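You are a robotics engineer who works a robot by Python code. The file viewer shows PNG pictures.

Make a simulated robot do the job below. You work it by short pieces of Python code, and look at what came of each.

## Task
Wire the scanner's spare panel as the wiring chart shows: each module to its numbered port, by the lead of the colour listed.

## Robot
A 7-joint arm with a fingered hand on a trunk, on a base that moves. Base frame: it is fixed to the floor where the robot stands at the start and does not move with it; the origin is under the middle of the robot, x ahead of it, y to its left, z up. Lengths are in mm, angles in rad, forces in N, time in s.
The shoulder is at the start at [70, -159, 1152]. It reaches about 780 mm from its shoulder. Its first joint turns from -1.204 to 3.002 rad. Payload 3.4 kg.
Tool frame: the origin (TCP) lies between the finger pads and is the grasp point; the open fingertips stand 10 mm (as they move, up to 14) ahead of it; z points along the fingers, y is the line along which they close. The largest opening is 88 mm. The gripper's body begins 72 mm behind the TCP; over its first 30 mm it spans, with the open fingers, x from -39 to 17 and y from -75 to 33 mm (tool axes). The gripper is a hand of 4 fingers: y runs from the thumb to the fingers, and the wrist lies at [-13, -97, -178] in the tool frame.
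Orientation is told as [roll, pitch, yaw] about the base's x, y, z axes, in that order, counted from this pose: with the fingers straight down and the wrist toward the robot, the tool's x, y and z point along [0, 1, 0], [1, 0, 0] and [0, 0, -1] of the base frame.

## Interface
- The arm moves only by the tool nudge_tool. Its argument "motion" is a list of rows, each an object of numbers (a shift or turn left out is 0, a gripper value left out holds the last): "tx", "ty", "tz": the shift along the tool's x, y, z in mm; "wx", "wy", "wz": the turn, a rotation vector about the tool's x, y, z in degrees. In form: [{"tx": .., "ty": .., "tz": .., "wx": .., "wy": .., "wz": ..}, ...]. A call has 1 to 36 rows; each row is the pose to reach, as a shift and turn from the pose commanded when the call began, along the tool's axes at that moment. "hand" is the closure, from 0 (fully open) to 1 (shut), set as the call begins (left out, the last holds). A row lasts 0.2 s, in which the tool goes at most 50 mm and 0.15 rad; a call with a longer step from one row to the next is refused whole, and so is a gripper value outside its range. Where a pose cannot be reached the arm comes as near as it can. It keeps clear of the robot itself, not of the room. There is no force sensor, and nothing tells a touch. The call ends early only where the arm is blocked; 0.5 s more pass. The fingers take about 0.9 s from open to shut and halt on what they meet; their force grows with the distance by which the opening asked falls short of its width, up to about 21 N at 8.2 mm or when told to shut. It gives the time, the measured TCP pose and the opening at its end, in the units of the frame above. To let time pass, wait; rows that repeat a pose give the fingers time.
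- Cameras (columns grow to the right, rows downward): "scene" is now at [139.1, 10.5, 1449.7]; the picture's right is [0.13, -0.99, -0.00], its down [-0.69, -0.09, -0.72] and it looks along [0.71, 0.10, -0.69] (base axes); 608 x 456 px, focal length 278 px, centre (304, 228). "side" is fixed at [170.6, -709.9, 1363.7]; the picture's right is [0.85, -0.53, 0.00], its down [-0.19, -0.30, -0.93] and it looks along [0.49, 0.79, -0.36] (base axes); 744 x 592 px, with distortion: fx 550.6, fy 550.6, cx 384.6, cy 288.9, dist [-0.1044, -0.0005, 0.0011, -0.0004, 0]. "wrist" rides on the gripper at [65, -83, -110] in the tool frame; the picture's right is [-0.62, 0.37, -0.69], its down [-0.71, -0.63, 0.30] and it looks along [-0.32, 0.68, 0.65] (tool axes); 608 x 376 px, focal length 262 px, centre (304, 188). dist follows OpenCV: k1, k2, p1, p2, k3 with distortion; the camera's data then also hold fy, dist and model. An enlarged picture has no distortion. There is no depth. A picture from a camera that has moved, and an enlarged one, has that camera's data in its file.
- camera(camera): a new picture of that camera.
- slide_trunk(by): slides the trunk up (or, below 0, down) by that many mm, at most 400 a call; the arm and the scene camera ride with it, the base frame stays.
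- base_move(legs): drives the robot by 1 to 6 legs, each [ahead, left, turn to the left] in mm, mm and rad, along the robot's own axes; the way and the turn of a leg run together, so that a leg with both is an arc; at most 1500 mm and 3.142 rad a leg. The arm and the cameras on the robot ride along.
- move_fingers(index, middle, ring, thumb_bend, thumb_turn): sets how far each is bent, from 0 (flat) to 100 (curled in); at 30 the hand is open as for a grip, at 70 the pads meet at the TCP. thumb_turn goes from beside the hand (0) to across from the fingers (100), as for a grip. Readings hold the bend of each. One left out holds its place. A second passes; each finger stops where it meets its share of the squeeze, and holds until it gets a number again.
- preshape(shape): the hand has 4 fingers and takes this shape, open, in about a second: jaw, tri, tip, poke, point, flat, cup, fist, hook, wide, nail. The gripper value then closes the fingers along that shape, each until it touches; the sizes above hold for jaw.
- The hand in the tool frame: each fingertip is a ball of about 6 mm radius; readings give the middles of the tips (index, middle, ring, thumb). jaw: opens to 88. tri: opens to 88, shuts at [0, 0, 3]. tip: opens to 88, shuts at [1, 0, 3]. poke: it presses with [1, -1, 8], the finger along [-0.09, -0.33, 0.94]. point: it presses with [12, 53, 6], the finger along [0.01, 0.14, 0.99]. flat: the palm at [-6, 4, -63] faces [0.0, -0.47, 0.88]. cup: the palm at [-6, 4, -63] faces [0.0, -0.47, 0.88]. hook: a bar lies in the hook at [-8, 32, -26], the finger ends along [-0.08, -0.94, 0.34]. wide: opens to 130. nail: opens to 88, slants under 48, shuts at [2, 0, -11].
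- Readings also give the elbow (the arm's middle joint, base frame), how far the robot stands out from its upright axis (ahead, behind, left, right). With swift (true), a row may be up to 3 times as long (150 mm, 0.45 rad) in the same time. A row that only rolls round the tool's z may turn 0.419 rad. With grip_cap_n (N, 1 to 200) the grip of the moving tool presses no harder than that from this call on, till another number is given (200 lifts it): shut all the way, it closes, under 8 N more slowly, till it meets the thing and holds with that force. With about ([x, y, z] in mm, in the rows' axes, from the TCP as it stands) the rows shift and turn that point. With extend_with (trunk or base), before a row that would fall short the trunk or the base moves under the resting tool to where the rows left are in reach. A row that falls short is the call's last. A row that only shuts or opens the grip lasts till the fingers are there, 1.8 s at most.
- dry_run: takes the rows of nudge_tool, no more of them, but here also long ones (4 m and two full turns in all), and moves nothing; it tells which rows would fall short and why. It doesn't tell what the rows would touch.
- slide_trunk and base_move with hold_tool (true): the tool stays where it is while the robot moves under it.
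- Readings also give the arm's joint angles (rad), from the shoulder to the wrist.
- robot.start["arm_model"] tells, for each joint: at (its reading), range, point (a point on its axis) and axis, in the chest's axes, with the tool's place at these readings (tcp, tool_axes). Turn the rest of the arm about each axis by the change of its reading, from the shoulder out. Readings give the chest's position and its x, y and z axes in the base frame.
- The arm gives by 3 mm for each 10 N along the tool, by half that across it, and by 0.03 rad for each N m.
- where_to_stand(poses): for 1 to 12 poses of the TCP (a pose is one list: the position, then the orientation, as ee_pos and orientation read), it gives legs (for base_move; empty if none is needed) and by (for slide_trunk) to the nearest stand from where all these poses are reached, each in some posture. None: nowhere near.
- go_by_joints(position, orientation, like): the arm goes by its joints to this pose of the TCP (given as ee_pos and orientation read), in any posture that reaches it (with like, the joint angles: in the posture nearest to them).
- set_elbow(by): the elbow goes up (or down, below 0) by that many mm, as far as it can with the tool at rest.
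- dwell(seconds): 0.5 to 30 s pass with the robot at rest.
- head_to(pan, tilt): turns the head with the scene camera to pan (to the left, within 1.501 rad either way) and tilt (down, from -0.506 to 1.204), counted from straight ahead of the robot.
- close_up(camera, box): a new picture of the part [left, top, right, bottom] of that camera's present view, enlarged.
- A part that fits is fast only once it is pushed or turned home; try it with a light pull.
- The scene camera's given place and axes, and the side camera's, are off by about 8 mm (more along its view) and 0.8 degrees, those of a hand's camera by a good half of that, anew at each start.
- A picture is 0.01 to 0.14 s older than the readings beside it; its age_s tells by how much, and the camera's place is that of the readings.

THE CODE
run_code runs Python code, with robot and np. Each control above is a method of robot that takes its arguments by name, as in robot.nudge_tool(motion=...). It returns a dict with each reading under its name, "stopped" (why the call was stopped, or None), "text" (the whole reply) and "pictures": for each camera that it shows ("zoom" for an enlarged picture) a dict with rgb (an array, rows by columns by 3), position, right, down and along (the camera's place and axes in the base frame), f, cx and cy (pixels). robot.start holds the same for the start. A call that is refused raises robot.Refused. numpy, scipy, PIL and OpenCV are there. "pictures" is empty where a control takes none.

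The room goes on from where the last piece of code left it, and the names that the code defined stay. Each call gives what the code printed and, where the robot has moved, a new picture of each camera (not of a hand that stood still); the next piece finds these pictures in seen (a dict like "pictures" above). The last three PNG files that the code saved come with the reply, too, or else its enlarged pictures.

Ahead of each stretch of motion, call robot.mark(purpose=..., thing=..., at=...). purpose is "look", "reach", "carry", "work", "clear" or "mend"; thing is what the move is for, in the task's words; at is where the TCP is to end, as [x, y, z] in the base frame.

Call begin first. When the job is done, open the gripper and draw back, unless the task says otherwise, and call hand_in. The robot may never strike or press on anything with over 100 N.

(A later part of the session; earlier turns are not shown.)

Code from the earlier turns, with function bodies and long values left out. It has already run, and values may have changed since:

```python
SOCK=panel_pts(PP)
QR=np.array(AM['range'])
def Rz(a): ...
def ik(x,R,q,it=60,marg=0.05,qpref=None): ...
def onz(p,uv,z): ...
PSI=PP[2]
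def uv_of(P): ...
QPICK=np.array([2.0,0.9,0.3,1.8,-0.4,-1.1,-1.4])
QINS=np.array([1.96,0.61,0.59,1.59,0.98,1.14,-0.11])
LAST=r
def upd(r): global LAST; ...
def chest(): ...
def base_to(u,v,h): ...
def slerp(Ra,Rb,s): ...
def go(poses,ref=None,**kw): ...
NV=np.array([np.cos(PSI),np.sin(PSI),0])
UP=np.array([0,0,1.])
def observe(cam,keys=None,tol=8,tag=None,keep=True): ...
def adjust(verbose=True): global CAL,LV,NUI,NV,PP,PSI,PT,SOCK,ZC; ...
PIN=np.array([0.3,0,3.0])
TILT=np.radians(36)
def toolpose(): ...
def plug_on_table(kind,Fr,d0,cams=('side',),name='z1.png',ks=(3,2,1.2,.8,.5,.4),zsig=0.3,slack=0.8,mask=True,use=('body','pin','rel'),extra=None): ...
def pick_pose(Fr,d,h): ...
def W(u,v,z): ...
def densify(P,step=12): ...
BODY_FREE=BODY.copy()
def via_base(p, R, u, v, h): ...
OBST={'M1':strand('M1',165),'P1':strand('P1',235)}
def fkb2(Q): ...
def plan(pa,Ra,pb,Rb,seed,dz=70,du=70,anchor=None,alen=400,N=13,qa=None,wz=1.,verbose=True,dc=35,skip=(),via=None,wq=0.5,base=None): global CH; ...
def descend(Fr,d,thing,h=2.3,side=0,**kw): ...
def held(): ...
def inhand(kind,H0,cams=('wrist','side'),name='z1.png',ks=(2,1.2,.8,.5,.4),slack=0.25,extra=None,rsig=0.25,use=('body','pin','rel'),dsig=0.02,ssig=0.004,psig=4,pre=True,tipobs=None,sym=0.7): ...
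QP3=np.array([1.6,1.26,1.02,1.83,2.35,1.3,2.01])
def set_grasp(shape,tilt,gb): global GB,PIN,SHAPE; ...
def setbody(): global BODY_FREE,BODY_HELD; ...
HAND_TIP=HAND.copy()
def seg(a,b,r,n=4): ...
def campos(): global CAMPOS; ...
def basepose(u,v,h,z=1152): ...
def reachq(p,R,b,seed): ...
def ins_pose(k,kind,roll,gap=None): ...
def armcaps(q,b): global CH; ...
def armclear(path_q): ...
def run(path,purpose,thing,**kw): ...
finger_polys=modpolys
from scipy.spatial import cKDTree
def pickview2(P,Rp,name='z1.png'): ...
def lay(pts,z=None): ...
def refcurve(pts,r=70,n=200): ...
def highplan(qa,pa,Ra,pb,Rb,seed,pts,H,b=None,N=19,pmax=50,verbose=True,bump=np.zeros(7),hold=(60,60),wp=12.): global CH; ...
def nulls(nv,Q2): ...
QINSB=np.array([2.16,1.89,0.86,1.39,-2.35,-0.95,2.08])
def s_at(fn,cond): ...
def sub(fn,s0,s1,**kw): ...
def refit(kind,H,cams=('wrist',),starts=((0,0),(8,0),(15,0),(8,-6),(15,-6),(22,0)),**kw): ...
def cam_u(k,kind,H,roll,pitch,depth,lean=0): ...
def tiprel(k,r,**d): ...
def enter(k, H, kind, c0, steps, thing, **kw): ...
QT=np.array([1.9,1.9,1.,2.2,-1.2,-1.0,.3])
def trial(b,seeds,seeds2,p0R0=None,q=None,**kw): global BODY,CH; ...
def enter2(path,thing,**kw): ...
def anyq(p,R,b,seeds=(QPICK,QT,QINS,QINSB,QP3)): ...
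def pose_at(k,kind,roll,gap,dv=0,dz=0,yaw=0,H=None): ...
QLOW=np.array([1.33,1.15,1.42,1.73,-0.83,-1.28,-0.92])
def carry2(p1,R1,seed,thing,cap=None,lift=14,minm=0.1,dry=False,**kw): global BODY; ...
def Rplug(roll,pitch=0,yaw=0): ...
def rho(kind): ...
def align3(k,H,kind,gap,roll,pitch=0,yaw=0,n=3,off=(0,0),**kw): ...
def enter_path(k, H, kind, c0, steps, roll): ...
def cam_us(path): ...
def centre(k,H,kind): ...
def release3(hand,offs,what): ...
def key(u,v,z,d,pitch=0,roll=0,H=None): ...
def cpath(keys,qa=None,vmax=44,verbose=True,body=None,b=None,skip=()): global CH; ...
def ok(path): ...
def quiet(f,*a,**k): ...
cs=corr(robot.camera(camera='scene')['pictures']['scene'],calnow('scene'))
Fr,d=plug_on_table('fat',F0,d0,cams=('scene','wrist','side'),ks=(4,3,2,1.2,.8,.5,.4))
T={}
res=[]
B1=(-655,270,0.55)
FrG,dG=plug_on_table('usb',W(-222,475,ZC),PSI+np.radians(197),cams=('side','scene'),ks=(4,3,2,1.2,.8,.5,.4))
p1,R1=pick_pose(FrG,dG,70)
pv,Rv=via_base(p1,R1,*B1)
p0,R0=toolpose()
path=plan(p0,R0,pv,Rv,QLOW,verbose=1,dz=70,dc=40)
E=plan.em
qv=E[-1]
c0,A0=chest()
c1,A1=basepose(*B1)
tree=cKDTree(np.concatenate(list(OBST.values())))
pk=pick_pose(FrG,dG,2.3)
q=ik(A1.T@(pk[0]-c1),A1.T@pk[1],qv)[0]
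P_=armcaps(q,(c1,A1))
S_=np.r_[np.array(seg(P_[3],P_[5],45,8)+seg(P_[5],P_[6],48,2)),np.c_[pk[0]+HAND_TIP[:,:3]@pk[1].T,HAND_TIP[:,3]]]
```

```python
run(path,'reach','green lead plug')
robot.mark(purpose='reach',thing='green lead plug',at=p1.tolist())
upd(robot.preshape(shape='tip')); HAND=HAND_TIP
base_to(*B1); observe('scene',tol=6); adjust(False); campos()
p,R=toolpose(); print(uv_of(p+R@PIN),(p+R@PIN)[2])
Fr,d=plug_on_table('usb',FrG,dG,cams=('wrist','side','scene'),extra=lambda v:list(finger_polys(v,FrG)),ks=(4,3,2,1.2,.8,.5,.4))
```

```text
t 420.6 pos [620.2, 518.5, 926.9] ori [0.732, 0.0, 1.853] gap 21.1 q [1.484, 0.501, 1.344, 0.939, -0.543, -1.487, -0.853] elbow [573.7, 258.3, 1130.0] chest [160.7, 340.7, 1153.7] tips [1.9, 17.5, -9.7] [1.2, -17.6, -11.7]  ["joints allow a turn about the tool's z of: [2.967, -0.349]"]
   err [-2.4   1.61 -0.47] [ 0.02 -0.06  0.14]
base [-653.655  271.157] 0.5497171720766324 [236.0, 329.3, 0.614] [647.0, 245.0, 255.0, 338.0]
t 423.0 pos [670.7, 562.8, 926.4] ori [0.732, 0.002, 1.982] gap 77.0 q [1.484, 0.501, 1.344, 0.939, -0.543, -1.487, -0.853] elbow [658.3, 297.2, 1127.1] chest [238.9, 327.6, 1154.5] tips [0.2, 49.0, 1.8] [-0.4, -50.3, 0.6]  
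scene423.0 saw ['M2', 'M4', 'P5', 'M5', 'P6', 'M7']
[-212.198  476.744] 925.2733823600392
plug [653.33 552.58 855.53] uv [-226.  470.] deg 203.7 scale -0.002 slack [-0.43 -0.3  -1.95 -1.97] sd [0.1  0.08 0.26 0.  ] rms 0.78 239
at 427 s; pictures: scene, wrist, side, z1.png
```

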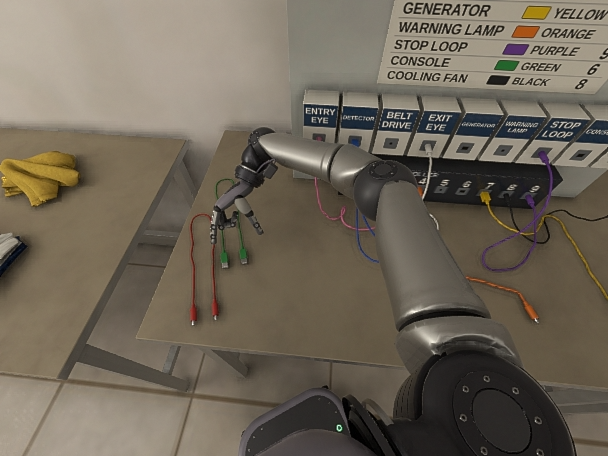

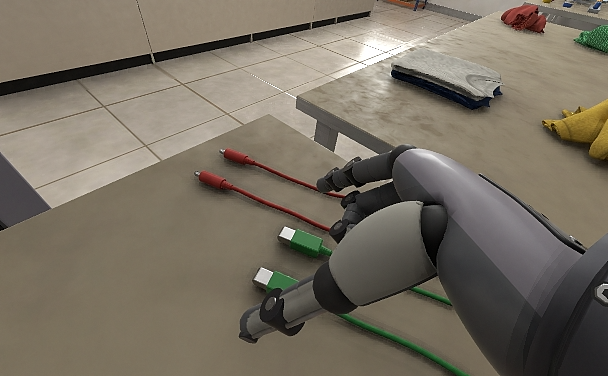

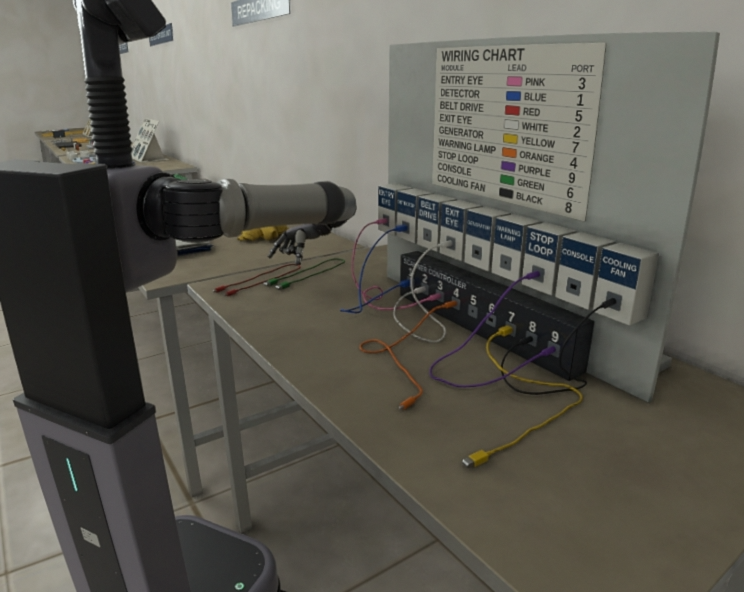

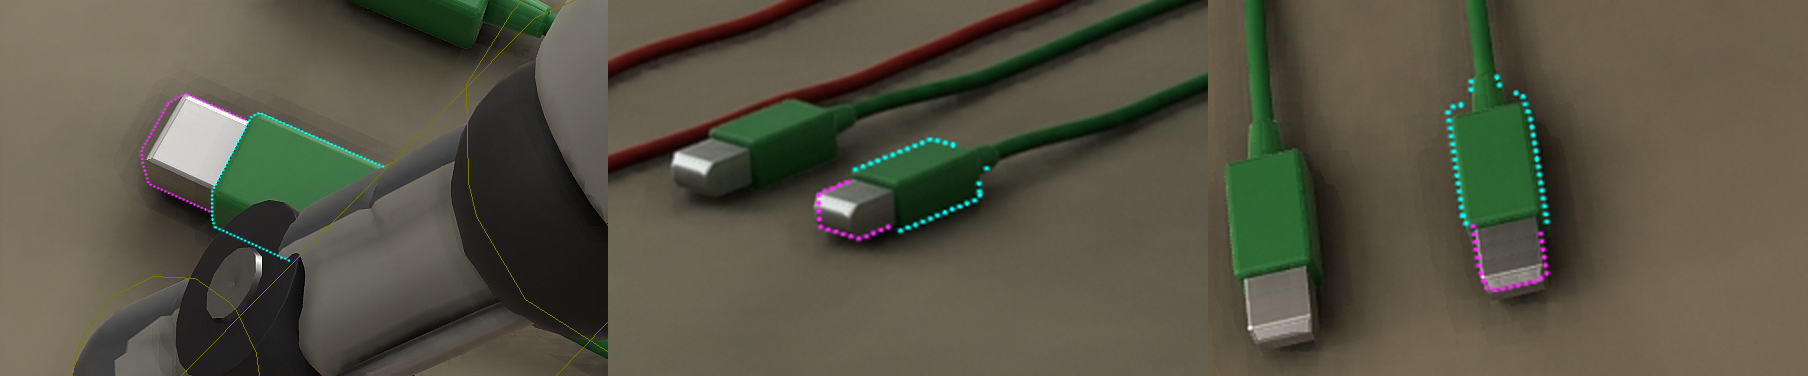

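```python
descend(Fr,d,'green lead plug',h=2.0,hand=0.73)
m=pickview2(Fr,Rz(d)); print(m)
```

```text
t 431.0 pos [676.8, 562.3, 859.5] ori [0.731, 0.004, 1.984] gap 24.0 q [1.351, 0.38, 1.311, 0.696, -0.534, -1.506, -1.011] elbow [642.0, 324.7, 1088.0] chest [238.6, 327.0, 1155.1] tips [0.3, 19.0, 4.0] [0.0, -20.4, 1.8]  ["joints allow a turn about the tool's z of: [2.793, -0.175]"]
   err [ 3.11  0.78 -0.06] [-0.16 -0.2  -0.04]
   cam err [1.99 0.96 0.5 ]
index,thumb in plug [-21.6 -19.1   1.7] [-23.2  20.3   3.2]
[-22.382   0.621   2.472]
at 431 s; pictures: scene, wrist, side, z1.png
```

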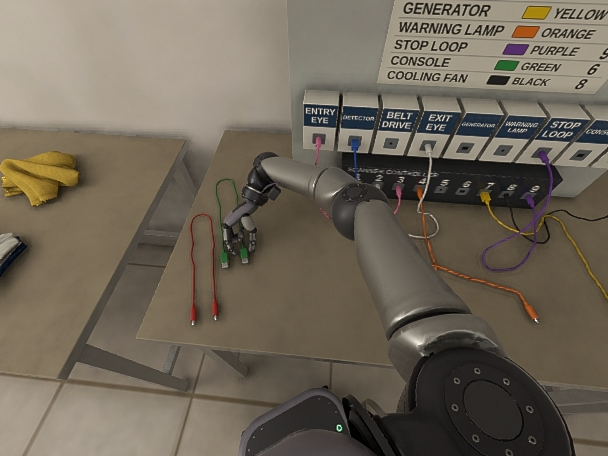

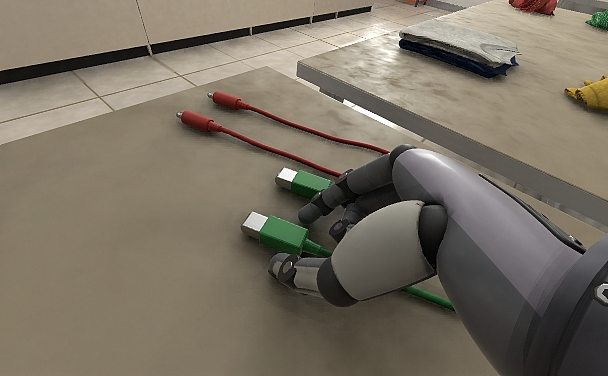

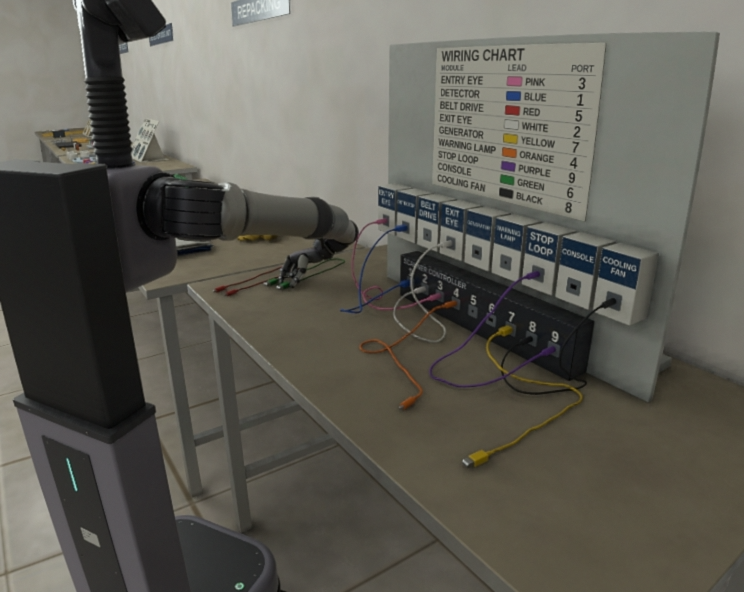

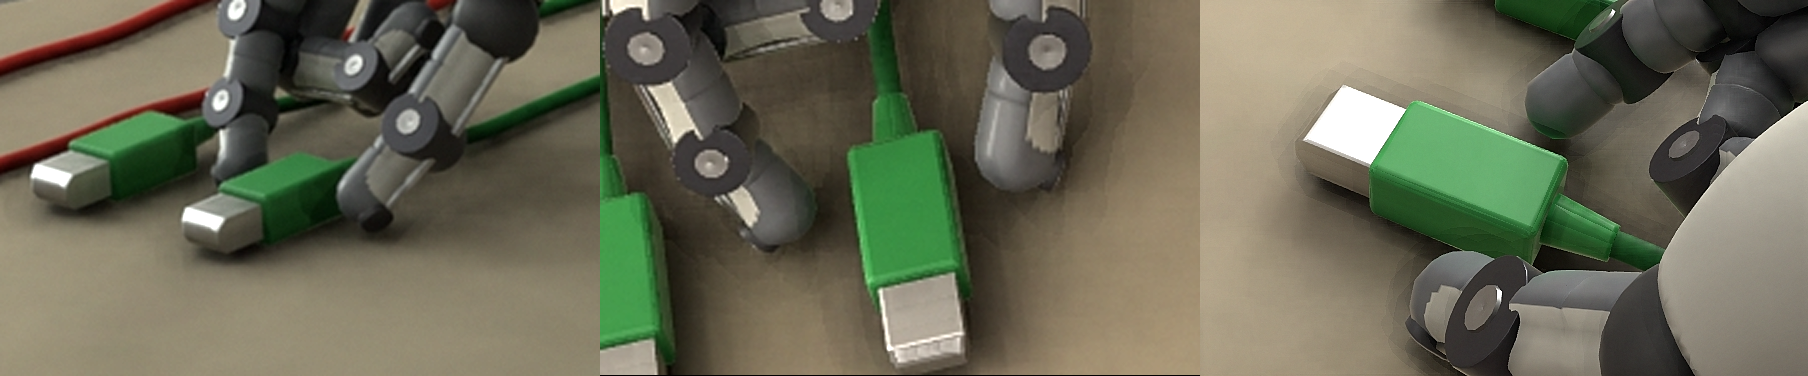

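```python
def take2(kind,Fr,d,thing,fwd=0,dz=(-.5,-.8,-.8),cap=200,cams=('wrist','side')):
    p0,R0=toolpose(); f=Rz(d)[:,0]; pth=[(p0+f*fwd*k_+UP*z_,R0) for k_,z_ in zip((1,1,1),dz)]
    robot.mark(purpose='reach',thing=thing,at=pth[-1][0].tolist()); go(pth,ref=(p0,R0),hand=1.0,grip_cap_n=cap)
    p,R=toolpose(); H=(R.T@(Fr-p),R.T@Rz(d)); tp=np.array(LAST['fingertips']); H=(H[0]*[1,0,1]+[0,(tp[0,1]+tp[3,1])/2-.5,0],H[1])
    return inhand(kind,H,cams=cams,name='z3.png')
H=take2('usb',Fr,d,'green lead plug',fwd=2.8,dz=(-0.8,-1.0,-0.8),cap=7)
```

```text
t 432.3 pos [672.6, 561.4, 859.3] ori [0.731, 0.004, 1.984] gap 10.1 q [1.354, 0.396, 1.309, 0.73, -0.536, -1.491, -1.002] elbow [643.0, 320.1, 1092.2] chest [238.4, 326.8, 1155.2] tips [1.0, 9.4, 3.3] [1.3, -12.9, 1.7]  ["joints allow a turn about the tool's z of: [2.793, -0.175]"]
   err [-0.51  0.05  0.04] [-0.04 -0.06  0.17]
inhand [12.25 -2.03 17.14] roll,pitch,yaw [-0.3  0.1  0.5] index,thumb in plug [-17.7 -11.3   2.7] [-18.4  11.    4.2] slack [-0.4  -0.27] sd [0.1  0.14 0.2 ] [0.6 0.3 0.2] rms 0.53 167 dims [25.82 14.84 11.56 12.96 11.79  8.06]
at 432 s; pictures: scene, wrist, side, z3.png
```

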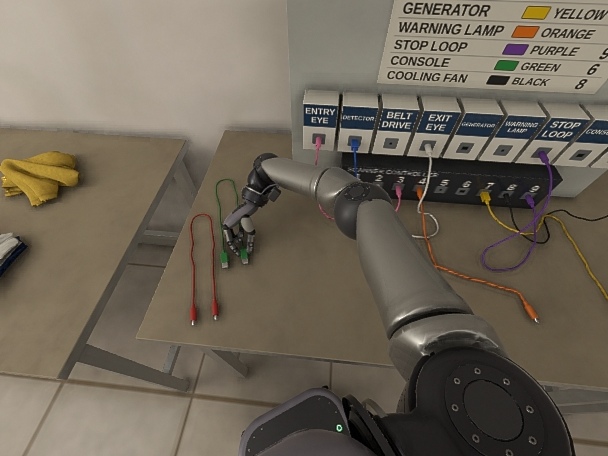

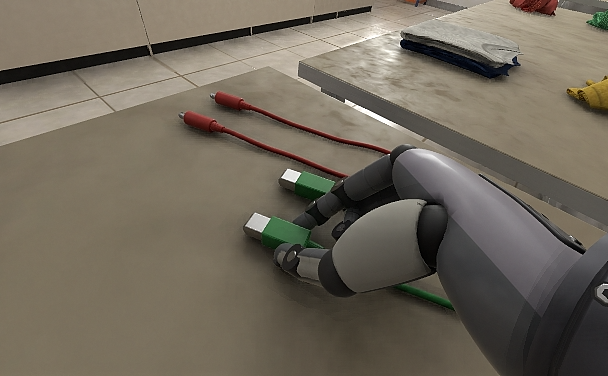

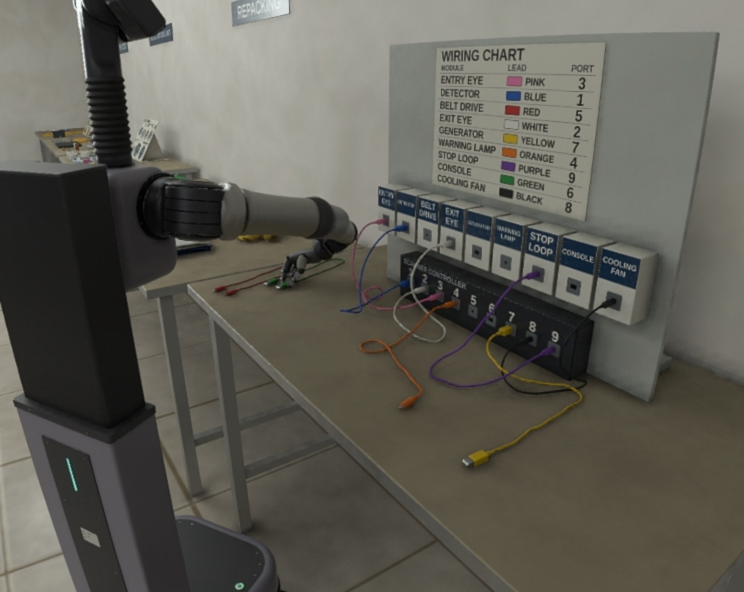

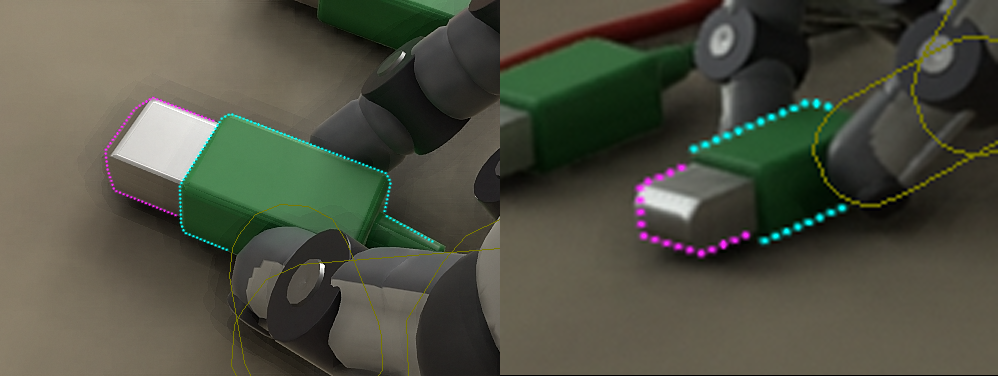

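```python
import inspect
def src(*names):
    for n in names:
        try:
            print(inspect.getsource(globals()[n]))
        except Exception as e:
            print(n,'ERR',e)
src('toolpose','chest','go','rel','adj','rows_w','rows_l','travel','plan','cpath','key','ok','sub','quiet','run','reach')
```

```text
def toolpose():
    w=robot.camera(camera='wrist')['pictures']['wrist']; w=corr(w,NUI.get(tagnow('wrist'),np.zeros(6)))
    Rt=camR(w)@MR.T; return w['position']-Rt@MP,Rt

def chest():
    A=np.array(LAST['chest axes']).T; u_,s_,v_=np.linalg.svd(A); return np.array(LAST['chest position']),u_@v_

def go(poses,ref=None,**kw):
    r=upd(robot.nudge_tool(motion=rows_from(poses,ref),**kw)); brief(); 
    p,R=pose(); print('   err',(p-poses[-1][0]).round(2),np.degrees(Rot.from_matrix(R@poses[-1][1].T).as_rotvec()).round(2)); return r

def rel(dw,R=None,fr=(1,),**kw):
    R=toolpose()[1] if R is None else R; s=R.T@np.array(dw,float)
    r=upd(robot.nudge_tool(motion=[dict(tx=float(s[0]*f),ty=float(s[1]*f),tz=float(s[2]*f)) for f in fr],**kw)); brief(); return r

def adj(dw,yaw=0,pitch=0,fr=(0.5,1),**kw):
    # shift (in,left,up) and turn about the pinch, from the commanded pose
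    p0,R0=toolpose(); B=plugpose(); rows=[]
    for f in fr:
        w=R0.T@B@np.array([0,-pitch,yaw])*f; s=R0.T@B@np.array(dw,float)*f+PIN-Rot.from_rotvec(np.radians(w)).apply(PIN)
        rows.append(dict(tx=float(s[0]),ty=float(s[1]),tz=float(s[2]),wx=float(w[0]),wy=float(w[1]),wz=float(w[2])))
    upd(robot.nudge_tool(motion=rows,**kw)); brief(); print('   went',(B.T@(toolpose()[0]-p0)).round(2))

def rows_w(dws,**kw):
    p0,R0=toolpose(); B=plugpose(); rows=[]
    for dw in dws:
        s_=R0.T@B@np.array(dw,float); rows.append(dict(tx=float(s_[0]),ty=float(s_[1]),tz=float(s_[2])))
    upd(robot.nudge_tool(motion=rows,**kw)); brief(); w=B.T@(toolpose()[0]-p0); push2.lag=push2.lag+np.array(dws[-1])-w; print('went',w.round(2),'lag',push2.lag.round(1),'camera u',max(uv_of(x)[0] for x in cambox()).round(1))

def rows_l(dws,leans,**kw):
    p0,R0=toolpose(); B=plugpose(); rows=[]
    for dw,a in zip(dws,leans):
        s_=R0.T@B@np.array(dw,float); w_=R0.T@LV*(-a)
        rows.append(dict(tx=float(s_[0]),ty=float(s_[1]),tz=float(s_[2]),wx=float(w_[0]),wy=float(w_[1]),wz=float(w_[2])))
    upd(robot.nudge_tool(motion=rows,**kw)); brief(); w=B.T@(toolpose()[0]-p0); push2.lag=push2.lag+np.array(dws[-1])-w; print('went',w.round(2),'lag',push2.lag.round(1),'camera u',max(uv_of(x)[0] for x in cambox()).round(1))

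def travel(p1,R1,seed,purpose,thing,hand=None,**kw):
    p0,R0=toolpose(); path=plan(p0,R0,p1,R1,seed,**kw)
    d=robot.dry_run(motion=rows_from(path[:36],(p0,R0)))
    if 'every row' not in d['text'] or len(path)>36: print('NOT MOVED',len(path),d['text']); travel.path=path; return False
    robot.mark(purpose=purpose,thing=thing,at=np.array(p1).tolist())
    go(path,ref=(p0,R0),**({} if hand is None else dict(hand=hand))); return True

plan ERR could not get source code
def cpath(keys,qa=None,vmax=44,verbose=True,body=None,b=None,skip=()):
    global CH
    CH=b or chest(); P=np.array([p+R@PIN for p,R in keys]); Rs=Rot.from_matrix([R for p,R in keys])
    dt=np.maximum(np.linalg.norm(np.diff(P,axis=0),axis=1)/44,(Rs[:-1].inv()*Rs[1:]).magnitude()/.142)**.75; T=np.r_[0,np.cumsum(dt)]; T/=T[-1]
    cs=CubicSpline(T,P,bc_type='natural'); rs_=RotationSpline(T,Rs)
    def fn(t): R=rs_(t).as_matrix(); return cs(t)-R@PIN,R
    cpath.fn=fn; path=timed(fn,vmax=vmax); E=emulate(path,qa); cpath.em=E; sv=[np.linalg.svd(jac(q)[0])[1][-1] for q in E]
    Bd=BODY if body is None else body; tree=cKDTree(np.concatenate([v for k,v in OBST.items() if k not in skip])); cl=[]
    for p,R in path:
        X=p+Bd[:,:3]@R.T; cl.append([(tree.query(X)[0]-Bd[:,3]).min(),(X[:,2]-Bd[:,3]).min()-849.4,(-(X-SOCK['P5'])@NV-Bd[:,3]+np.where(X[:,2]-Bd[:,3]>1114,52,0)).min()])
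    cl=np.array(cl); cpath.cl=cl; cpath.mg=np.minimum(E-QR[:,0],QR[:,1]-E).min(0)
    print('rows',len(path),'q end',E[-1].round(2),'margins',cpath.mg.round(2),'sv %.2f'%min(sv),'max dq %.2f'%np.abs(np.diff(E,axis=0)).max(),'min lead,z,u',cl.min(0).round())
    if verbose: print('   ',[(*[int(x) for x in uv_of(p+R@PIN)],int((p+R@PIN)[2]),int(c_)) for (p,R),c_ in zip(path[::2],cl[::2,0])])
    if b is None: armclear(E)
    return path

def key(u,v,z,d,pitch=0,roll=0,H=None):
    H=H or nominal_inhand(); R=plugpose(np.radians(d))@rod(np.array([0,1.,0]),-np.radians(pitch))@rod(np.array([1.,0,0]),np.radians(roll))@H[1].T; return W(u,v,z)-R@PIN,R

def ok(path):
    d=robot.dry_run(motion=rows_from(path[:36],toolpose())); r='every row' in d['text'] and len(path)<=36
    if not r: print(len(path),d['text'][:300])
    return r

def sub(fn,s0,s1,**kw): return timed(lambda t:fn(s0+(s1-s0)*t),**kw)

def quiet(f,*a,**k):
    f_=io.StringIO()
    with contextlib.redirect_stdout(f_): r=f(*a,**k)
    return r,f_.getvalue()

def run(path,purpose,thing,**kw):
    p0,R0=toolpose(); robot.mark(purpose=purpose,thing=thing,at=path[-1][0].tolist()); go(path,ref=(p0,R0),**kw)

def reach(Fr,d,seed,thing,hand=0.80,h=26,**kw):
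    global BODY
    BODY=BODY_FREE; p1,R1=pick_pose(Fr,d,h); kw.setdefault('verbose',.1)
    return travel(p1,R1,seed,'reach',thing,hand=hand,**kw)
at 432 s; pictures: none, as the robot has not moved
```

```python
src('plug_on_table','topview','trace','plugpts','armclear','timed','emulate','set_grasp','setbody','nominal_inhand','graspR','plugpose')
from PIL import Image
for c in ('scene','side','wrist'):
    v=robot.camera(camera=c)['pictures'][c]
    Image.fromarray(v['rgb']).resize((v['rgb'].shape[1]*2,v['rgb'].shape[0]*2),Image.LANCZOS).save(f'a_{c}.png')
```

```text
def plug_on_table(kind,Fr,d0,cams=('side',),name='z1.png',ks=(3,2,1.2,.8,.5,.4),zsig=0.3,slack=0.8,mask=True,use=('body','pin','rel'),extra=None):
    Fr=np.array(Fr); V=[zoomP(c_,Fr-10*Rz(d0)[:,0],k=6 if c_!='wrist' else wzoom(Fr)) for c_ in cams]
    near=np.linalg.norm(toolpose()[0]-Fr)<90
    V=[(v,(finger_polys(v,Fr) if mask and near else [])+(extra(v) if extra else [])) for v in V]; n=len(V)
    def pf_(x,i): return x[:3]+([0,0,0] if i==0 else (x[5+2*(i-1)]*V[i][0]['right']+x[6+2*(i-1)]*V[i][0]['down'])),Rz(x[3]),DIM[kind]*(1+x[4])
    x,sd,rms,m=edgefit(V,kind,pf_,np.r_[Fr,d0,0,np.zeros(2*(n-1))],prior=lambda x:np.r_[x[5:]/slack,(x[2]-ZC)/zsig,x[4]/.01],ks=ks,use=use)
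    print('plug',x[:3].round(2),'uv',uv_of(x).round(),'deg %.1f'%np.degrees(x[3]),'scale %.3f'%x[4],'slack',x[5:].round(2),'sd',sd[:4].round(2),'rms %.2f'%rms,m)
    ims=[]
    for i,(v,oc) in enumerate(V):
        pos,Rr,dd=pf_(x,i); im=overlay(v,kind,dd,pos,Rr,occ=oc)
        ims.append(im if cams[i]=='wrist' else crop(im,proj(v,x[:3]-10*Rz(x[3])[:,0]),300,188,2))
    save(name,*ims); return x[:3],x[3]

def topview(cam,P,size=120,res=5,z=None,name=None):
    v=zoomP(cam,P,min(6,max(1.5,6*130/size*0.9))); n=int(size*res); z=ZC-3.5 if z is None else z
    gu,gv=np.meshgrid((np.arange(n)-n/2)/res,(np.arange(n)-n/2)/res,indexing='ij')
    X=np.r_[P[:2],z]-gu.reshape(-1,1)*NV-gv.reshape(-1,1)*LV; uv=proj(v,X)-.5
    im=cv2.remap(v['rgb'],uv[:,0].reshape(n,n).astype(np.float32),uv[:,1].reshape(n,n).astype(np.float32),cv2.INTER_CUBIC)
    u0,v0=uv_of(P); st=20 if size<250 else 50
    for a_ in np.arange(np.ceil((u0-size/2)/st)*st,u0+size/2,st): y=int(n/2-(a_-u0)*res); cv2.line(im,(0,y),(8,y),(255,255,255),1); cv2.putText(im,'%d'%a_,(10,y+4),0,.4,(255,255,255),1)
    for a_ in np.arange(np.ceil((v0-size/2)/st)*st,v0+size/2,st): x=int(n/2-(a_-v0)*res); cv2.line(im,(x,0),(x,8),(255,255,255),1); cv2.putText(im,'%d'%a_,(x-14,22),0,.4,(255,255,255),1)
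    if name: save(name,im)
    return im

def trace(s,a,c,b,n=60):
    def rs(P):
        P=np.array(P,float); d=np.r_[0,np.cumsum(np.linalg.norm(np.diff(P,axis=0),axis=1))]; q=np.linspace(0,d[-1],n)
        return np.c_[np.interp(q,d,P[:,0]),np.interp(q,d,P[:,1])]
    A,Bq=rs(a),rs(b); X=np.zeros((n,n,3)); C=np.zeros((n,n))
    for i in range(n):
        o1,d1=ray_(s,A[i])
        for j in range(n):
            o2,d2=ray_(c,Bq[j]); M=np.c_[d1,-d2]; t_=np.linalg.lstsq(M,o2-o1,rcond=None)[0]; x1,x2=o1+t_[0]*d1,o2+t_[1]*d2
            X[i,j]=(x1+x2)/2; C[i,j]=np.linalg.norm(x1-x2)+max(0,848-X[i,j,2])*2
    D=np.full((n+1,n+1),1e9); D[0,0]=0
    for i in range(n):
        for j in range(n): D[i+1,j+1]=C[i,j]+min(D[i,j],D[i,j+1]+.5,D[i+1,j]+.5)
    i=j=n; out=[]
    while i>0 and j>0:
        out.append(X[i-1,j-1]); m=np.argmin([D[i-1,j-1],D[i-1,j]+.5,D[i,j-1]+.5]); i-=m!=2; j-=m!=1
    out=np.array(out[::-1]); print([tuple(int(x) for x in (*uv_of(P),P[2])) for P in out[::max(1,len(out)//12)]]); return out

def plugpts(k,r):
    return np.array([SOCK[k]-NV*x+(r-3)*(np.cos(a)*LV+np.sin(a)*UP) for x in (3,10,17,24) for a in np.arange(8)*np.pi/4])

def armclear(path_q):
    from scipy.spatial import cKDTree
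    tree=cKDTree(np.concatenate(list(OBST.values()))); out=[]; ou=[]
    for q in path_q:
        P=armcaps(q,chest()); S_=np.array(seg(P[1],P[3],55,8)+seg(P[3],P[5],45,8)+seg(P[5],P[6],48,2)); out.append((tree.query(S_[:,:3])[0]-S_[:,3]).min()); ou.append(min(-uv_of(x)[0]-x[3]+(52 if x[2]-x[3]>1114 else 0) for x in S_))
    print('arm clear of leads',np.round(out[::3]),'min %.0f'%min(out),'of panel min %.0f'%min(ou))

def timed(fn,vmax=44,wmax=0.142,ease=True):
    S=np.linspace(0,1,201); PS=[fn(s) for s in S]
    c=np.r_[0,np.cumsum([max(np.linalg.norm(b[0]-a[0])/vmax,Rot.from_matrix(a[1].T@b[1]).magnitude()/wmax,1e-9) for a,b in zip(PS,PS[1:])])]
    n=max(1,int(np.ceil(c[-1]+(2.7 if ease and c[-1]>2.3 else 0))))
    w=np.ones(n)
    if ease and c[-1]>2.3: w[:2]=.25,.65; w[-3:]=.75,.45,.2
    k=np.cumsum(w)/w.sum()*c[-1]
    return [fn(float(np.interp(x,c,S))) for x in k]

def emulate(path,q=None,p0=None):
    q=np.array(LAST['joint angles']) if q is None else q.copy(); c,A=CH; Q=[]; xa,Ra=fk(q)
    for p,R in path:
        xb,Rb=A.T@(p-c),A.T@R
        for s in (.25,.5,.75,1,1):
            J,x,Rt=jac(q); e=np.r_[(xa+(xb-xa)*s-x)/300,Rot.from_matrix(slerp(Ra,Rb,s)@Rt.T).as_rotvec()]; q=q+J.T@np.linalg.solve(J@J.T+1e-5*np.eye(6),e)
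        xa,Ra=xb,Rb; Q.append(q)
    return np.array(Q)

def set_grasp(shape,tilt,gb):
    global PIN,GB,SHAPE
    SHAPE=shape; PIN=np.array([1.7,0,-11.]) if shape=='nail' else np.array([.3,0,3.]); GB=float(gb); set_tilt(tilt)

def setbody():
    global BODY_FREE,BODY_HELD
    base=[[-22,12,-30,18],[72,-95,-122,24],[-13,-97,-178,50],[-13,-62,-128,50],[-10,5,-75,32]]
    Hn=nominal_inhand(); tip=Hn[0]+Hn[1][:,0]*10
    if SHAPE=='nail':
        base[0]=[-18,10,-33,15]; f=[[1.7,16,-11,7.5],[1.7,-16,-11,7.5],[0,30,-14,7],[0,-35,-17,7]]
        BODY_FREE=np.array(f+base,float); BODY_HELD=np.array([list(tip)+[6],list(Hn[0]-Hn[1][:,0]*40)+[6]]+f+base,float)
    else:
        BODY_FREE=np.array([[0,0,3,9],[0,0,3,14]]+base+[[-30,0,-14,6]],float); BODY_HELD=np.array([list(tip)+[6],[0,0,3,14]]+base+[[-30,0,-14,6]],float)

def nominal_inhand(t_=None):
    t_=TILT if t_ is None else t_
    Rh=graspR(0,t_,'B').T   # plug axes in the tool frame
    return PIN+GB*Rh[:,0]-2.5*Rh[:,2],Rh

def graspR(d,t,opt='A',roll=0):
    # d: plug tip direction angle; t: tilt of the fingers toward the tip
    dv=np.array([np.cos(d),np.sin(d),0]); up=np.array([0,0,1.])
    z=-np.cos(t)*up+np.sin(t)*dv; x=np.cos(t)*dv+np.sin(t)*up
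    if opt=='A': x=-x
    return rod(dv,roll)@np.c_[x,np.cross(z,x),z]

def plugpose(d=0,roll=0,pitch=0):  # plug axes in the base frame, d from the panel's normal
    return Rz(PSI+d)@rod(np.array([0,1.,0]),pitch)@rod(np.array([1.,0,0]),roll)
at 432 s; pictures: a_scene.png, a_side.png, a_wrist.png
```

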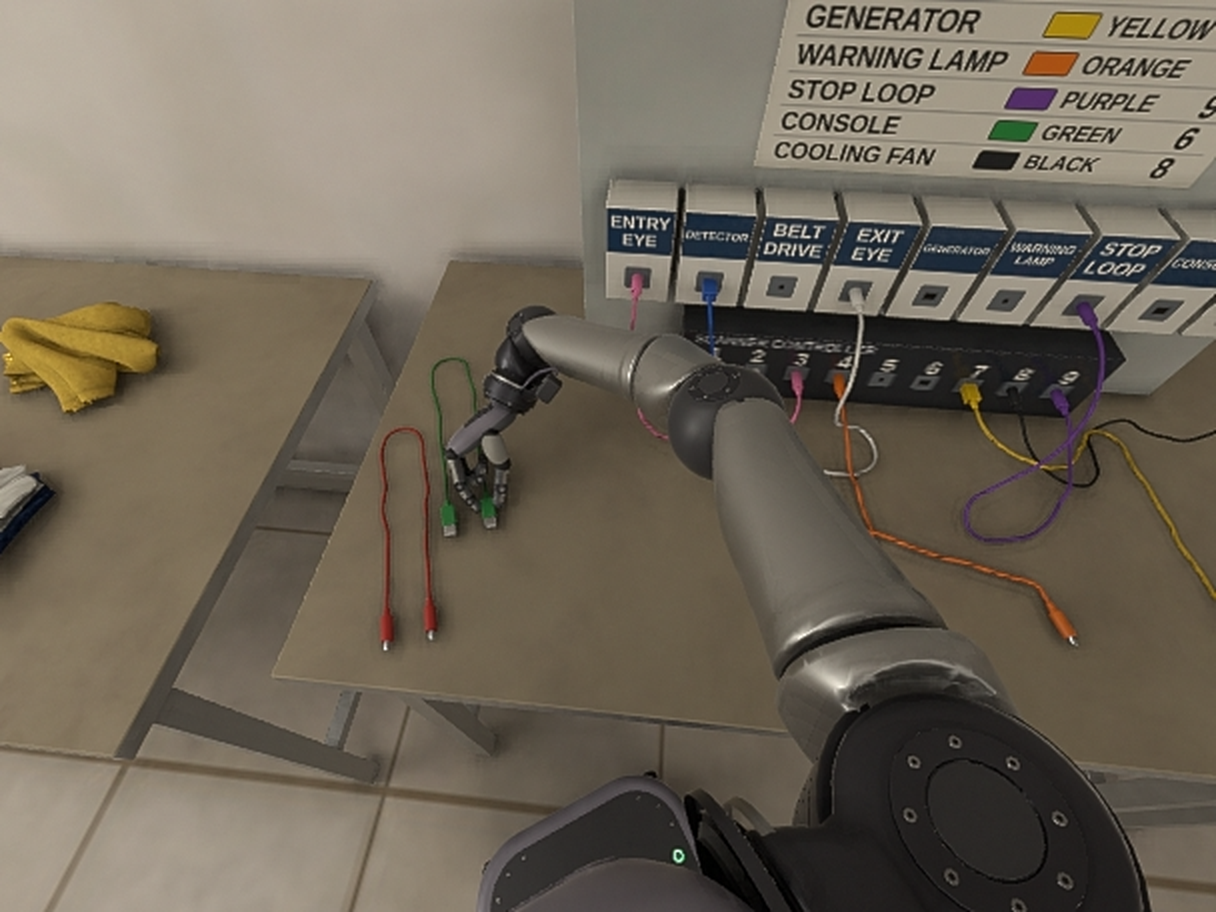

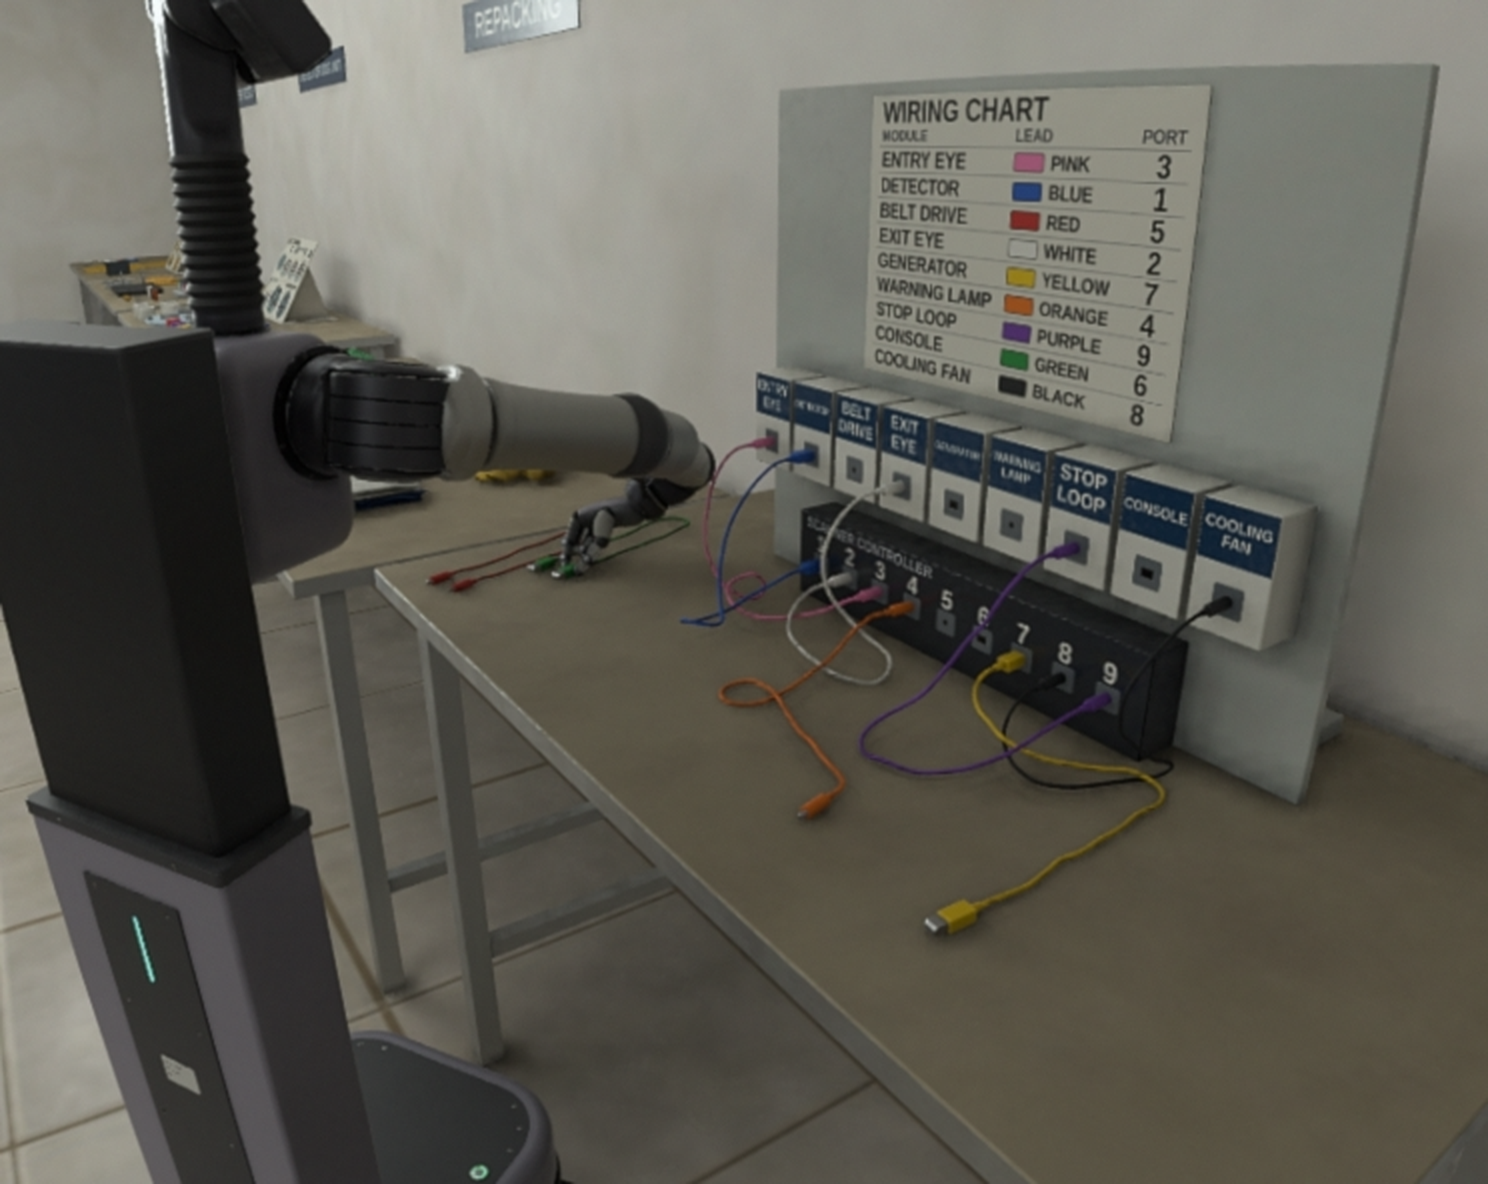

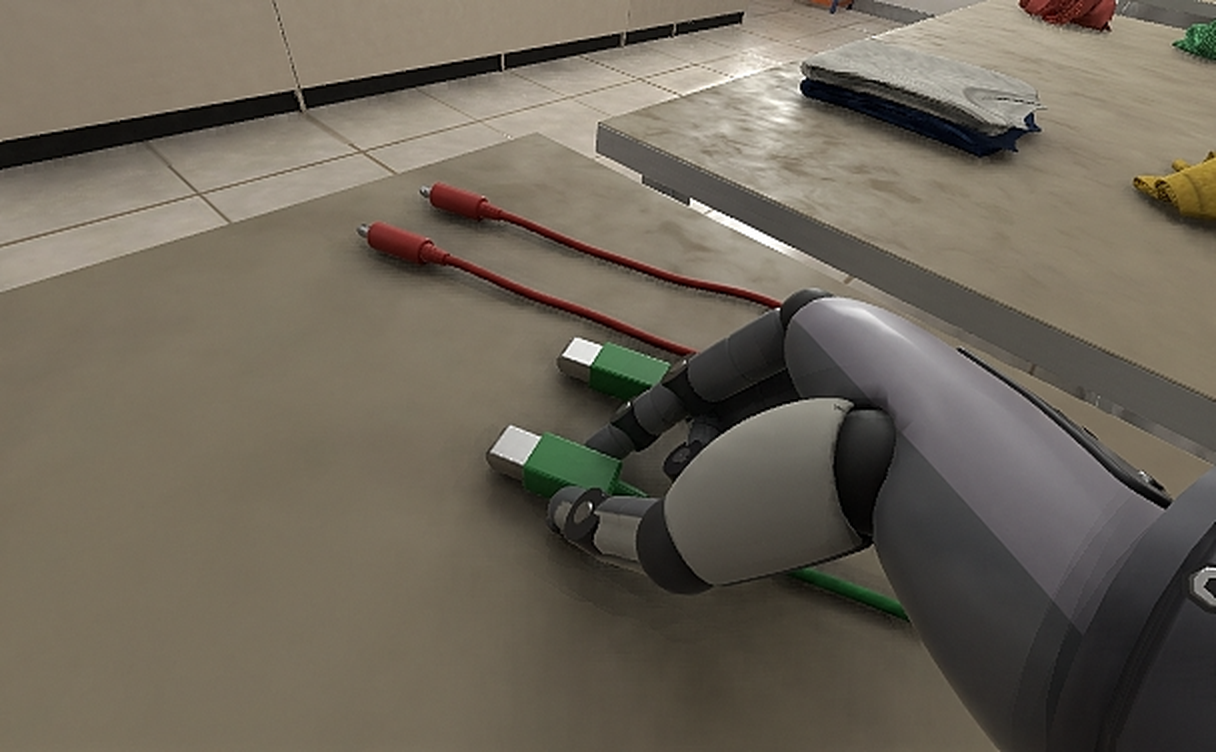

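```python
print(H, SHAPE, np.degrees(TILT))
H_=inhand('usb',H,cams=('wrist','side','scene'),name='z1.png',pre=False)
p,R=toolpose(); print(p,uv_of(p)); P=p+R@H_[0]; print(P,uv_of(P),R@H_[1])
tp=np.array(LAST['fingertips']); print([(p+R@t).round(1) for t in tp])
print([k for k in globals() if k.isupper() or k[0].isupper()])
```

```text
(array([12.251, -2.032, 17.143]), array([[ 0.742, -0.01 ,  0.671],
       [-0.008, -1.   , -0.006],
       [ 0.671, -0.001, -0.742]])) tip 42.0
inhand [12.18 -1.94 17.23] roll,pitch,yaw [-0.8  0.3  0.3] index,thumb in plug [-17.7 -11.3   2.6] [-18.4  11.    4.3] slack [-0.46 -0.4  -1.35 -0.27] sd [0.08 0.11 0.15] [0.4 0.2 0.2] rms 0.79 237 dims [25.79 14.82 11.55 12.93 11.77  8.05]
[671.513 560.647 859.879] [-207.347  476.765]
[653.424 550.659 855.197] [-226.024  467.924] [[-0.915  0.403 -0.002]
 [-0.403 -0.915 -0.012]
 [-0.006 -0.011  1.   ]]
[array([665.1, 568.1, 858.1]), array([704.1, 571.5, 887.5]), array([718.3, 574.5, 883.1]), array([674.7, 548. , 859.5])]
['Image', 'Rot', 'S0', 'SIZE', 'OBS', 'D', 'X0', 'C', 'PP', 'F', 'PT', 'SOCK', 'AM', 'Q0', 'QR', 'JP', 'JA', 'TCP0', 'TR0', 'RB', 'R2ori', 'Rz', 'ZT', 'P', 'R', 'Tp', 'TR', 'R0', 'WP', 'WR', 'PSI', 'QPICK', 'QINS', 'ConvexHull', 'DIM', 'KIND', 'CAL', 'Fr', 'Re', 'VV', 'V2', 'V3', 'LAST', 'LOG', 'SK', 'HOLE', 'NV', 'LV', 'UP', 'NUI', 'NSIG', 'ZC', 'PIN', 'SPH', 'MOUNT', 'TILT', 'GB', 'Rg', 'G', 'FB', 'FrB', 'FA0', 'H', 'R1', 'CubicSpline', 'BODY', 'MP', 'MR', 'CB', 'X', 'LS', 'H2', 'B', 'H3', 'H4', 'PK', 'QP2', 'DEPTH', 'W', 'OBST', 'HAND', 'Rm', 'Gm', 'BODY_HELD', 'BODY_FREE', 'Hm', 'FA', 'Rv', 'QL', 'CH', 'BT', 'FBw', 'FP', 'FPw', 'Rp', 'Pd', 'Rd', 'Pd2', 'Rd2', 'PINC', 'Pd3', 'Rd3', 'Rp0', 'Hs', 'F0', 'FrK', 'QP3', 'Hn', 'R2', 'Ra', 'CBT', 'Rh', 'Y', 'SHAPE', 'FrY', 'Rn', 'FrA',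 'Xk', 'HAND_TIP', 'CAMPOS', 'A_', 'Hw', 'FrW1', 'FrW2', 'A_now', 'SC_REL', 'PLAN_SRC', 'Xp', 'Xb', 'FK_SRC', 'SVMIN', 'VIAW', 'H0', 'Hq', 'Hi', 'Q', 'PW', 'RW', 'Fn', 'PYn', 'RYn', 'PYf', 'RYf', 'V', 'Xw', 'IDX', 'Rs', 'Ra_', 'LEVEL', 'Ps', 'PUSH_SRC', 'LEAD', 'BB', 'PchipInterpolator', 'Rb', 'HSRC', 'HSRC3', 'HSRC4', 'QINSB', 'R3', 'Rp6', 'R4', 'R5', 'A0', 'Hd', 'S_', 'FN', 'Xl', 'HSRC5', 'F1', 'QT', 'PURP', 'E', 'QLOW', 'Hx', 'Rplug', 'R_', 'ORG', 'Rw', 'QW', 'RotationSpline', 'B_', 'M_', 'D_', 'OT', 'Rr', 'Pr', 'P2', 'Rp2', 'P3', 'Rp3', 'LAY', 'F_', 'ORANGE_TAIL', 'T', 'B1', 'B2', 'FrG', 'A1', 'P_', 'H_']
at 432 s; pictures: z1.png
```

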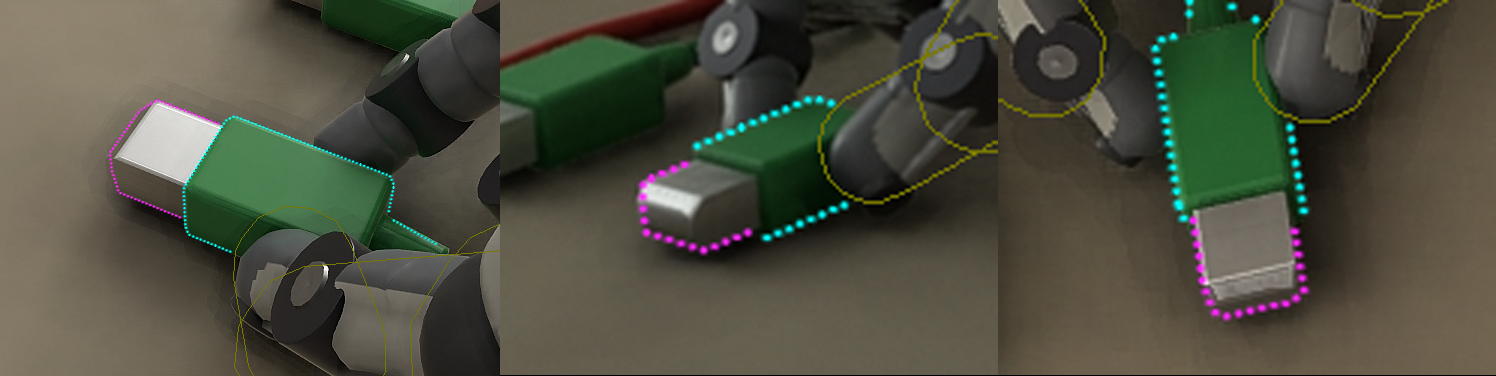

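```python
p0,R0=toolpose(); Pw=p0+R0@H_[0]; Rw_=R0@H_[1]
pth=[(p0+UP*z_,R0) for z_ in (-0.6,-1.5,-1.9)]
robot.mark(purpose='reach',thing='green lead plug',at=pth[-1][0].tolist()); go(pth,ref=(p0,R0),hand=1.0,grip_cap_n=1.5)
p,R=toolpose(); print((p-p0).round(2),LAST['fingertips'],LAST['finger_gap'])
H=inhand('usb',(R.T@(Pw-p),R.T@Rw_),cams=('wrist','side','scene'),name='z1.png')
```

```text
t 433.6 pos [672.9, 561.9, 859.0] ori [0.731, 0.002, 1.984] gap 11.5 q [1.353, 0.389, 1.309, 0.716, -0.534, -1.496, -1.007] elbow [645.9, 323.2, 1089.7] chest [238.1, 326.7, 1155.2] tips [1.5, 11.2, 2.8] [1.0, -13.0, 3.1]  ["joints allow a turn about the tool's z of: [2.793, -0.175]"]
   err [1.39 1.25 1.02] [ 0.04 -0.    0.18]
[ 0.31  0.41 -0.3 ] [[1.5, 11.2, 2.8], [-7.0, -3.1, -43.4], [-20.2, -5.4, -49.9], [1.0, -13.0, 3.1]] 11.5
inhand [12.6  -0.96 17.26] roll,pitch,yaw [-0.2  0.3 -1.6] index,thumb in plug [-17.6 -12.7   3.2] [-18.4  11.5   2.7] slack [-0.47 -0.37 -1.15 -0.3 ] sd [0.08 0.11 0.15] [0.4 0.2 0.1] rms 0.71 239 dims [25.78 14.82 11.54 12.93 11.77  8.05]
at 434 s; pictures: scene, wrist, side, z1.png
```

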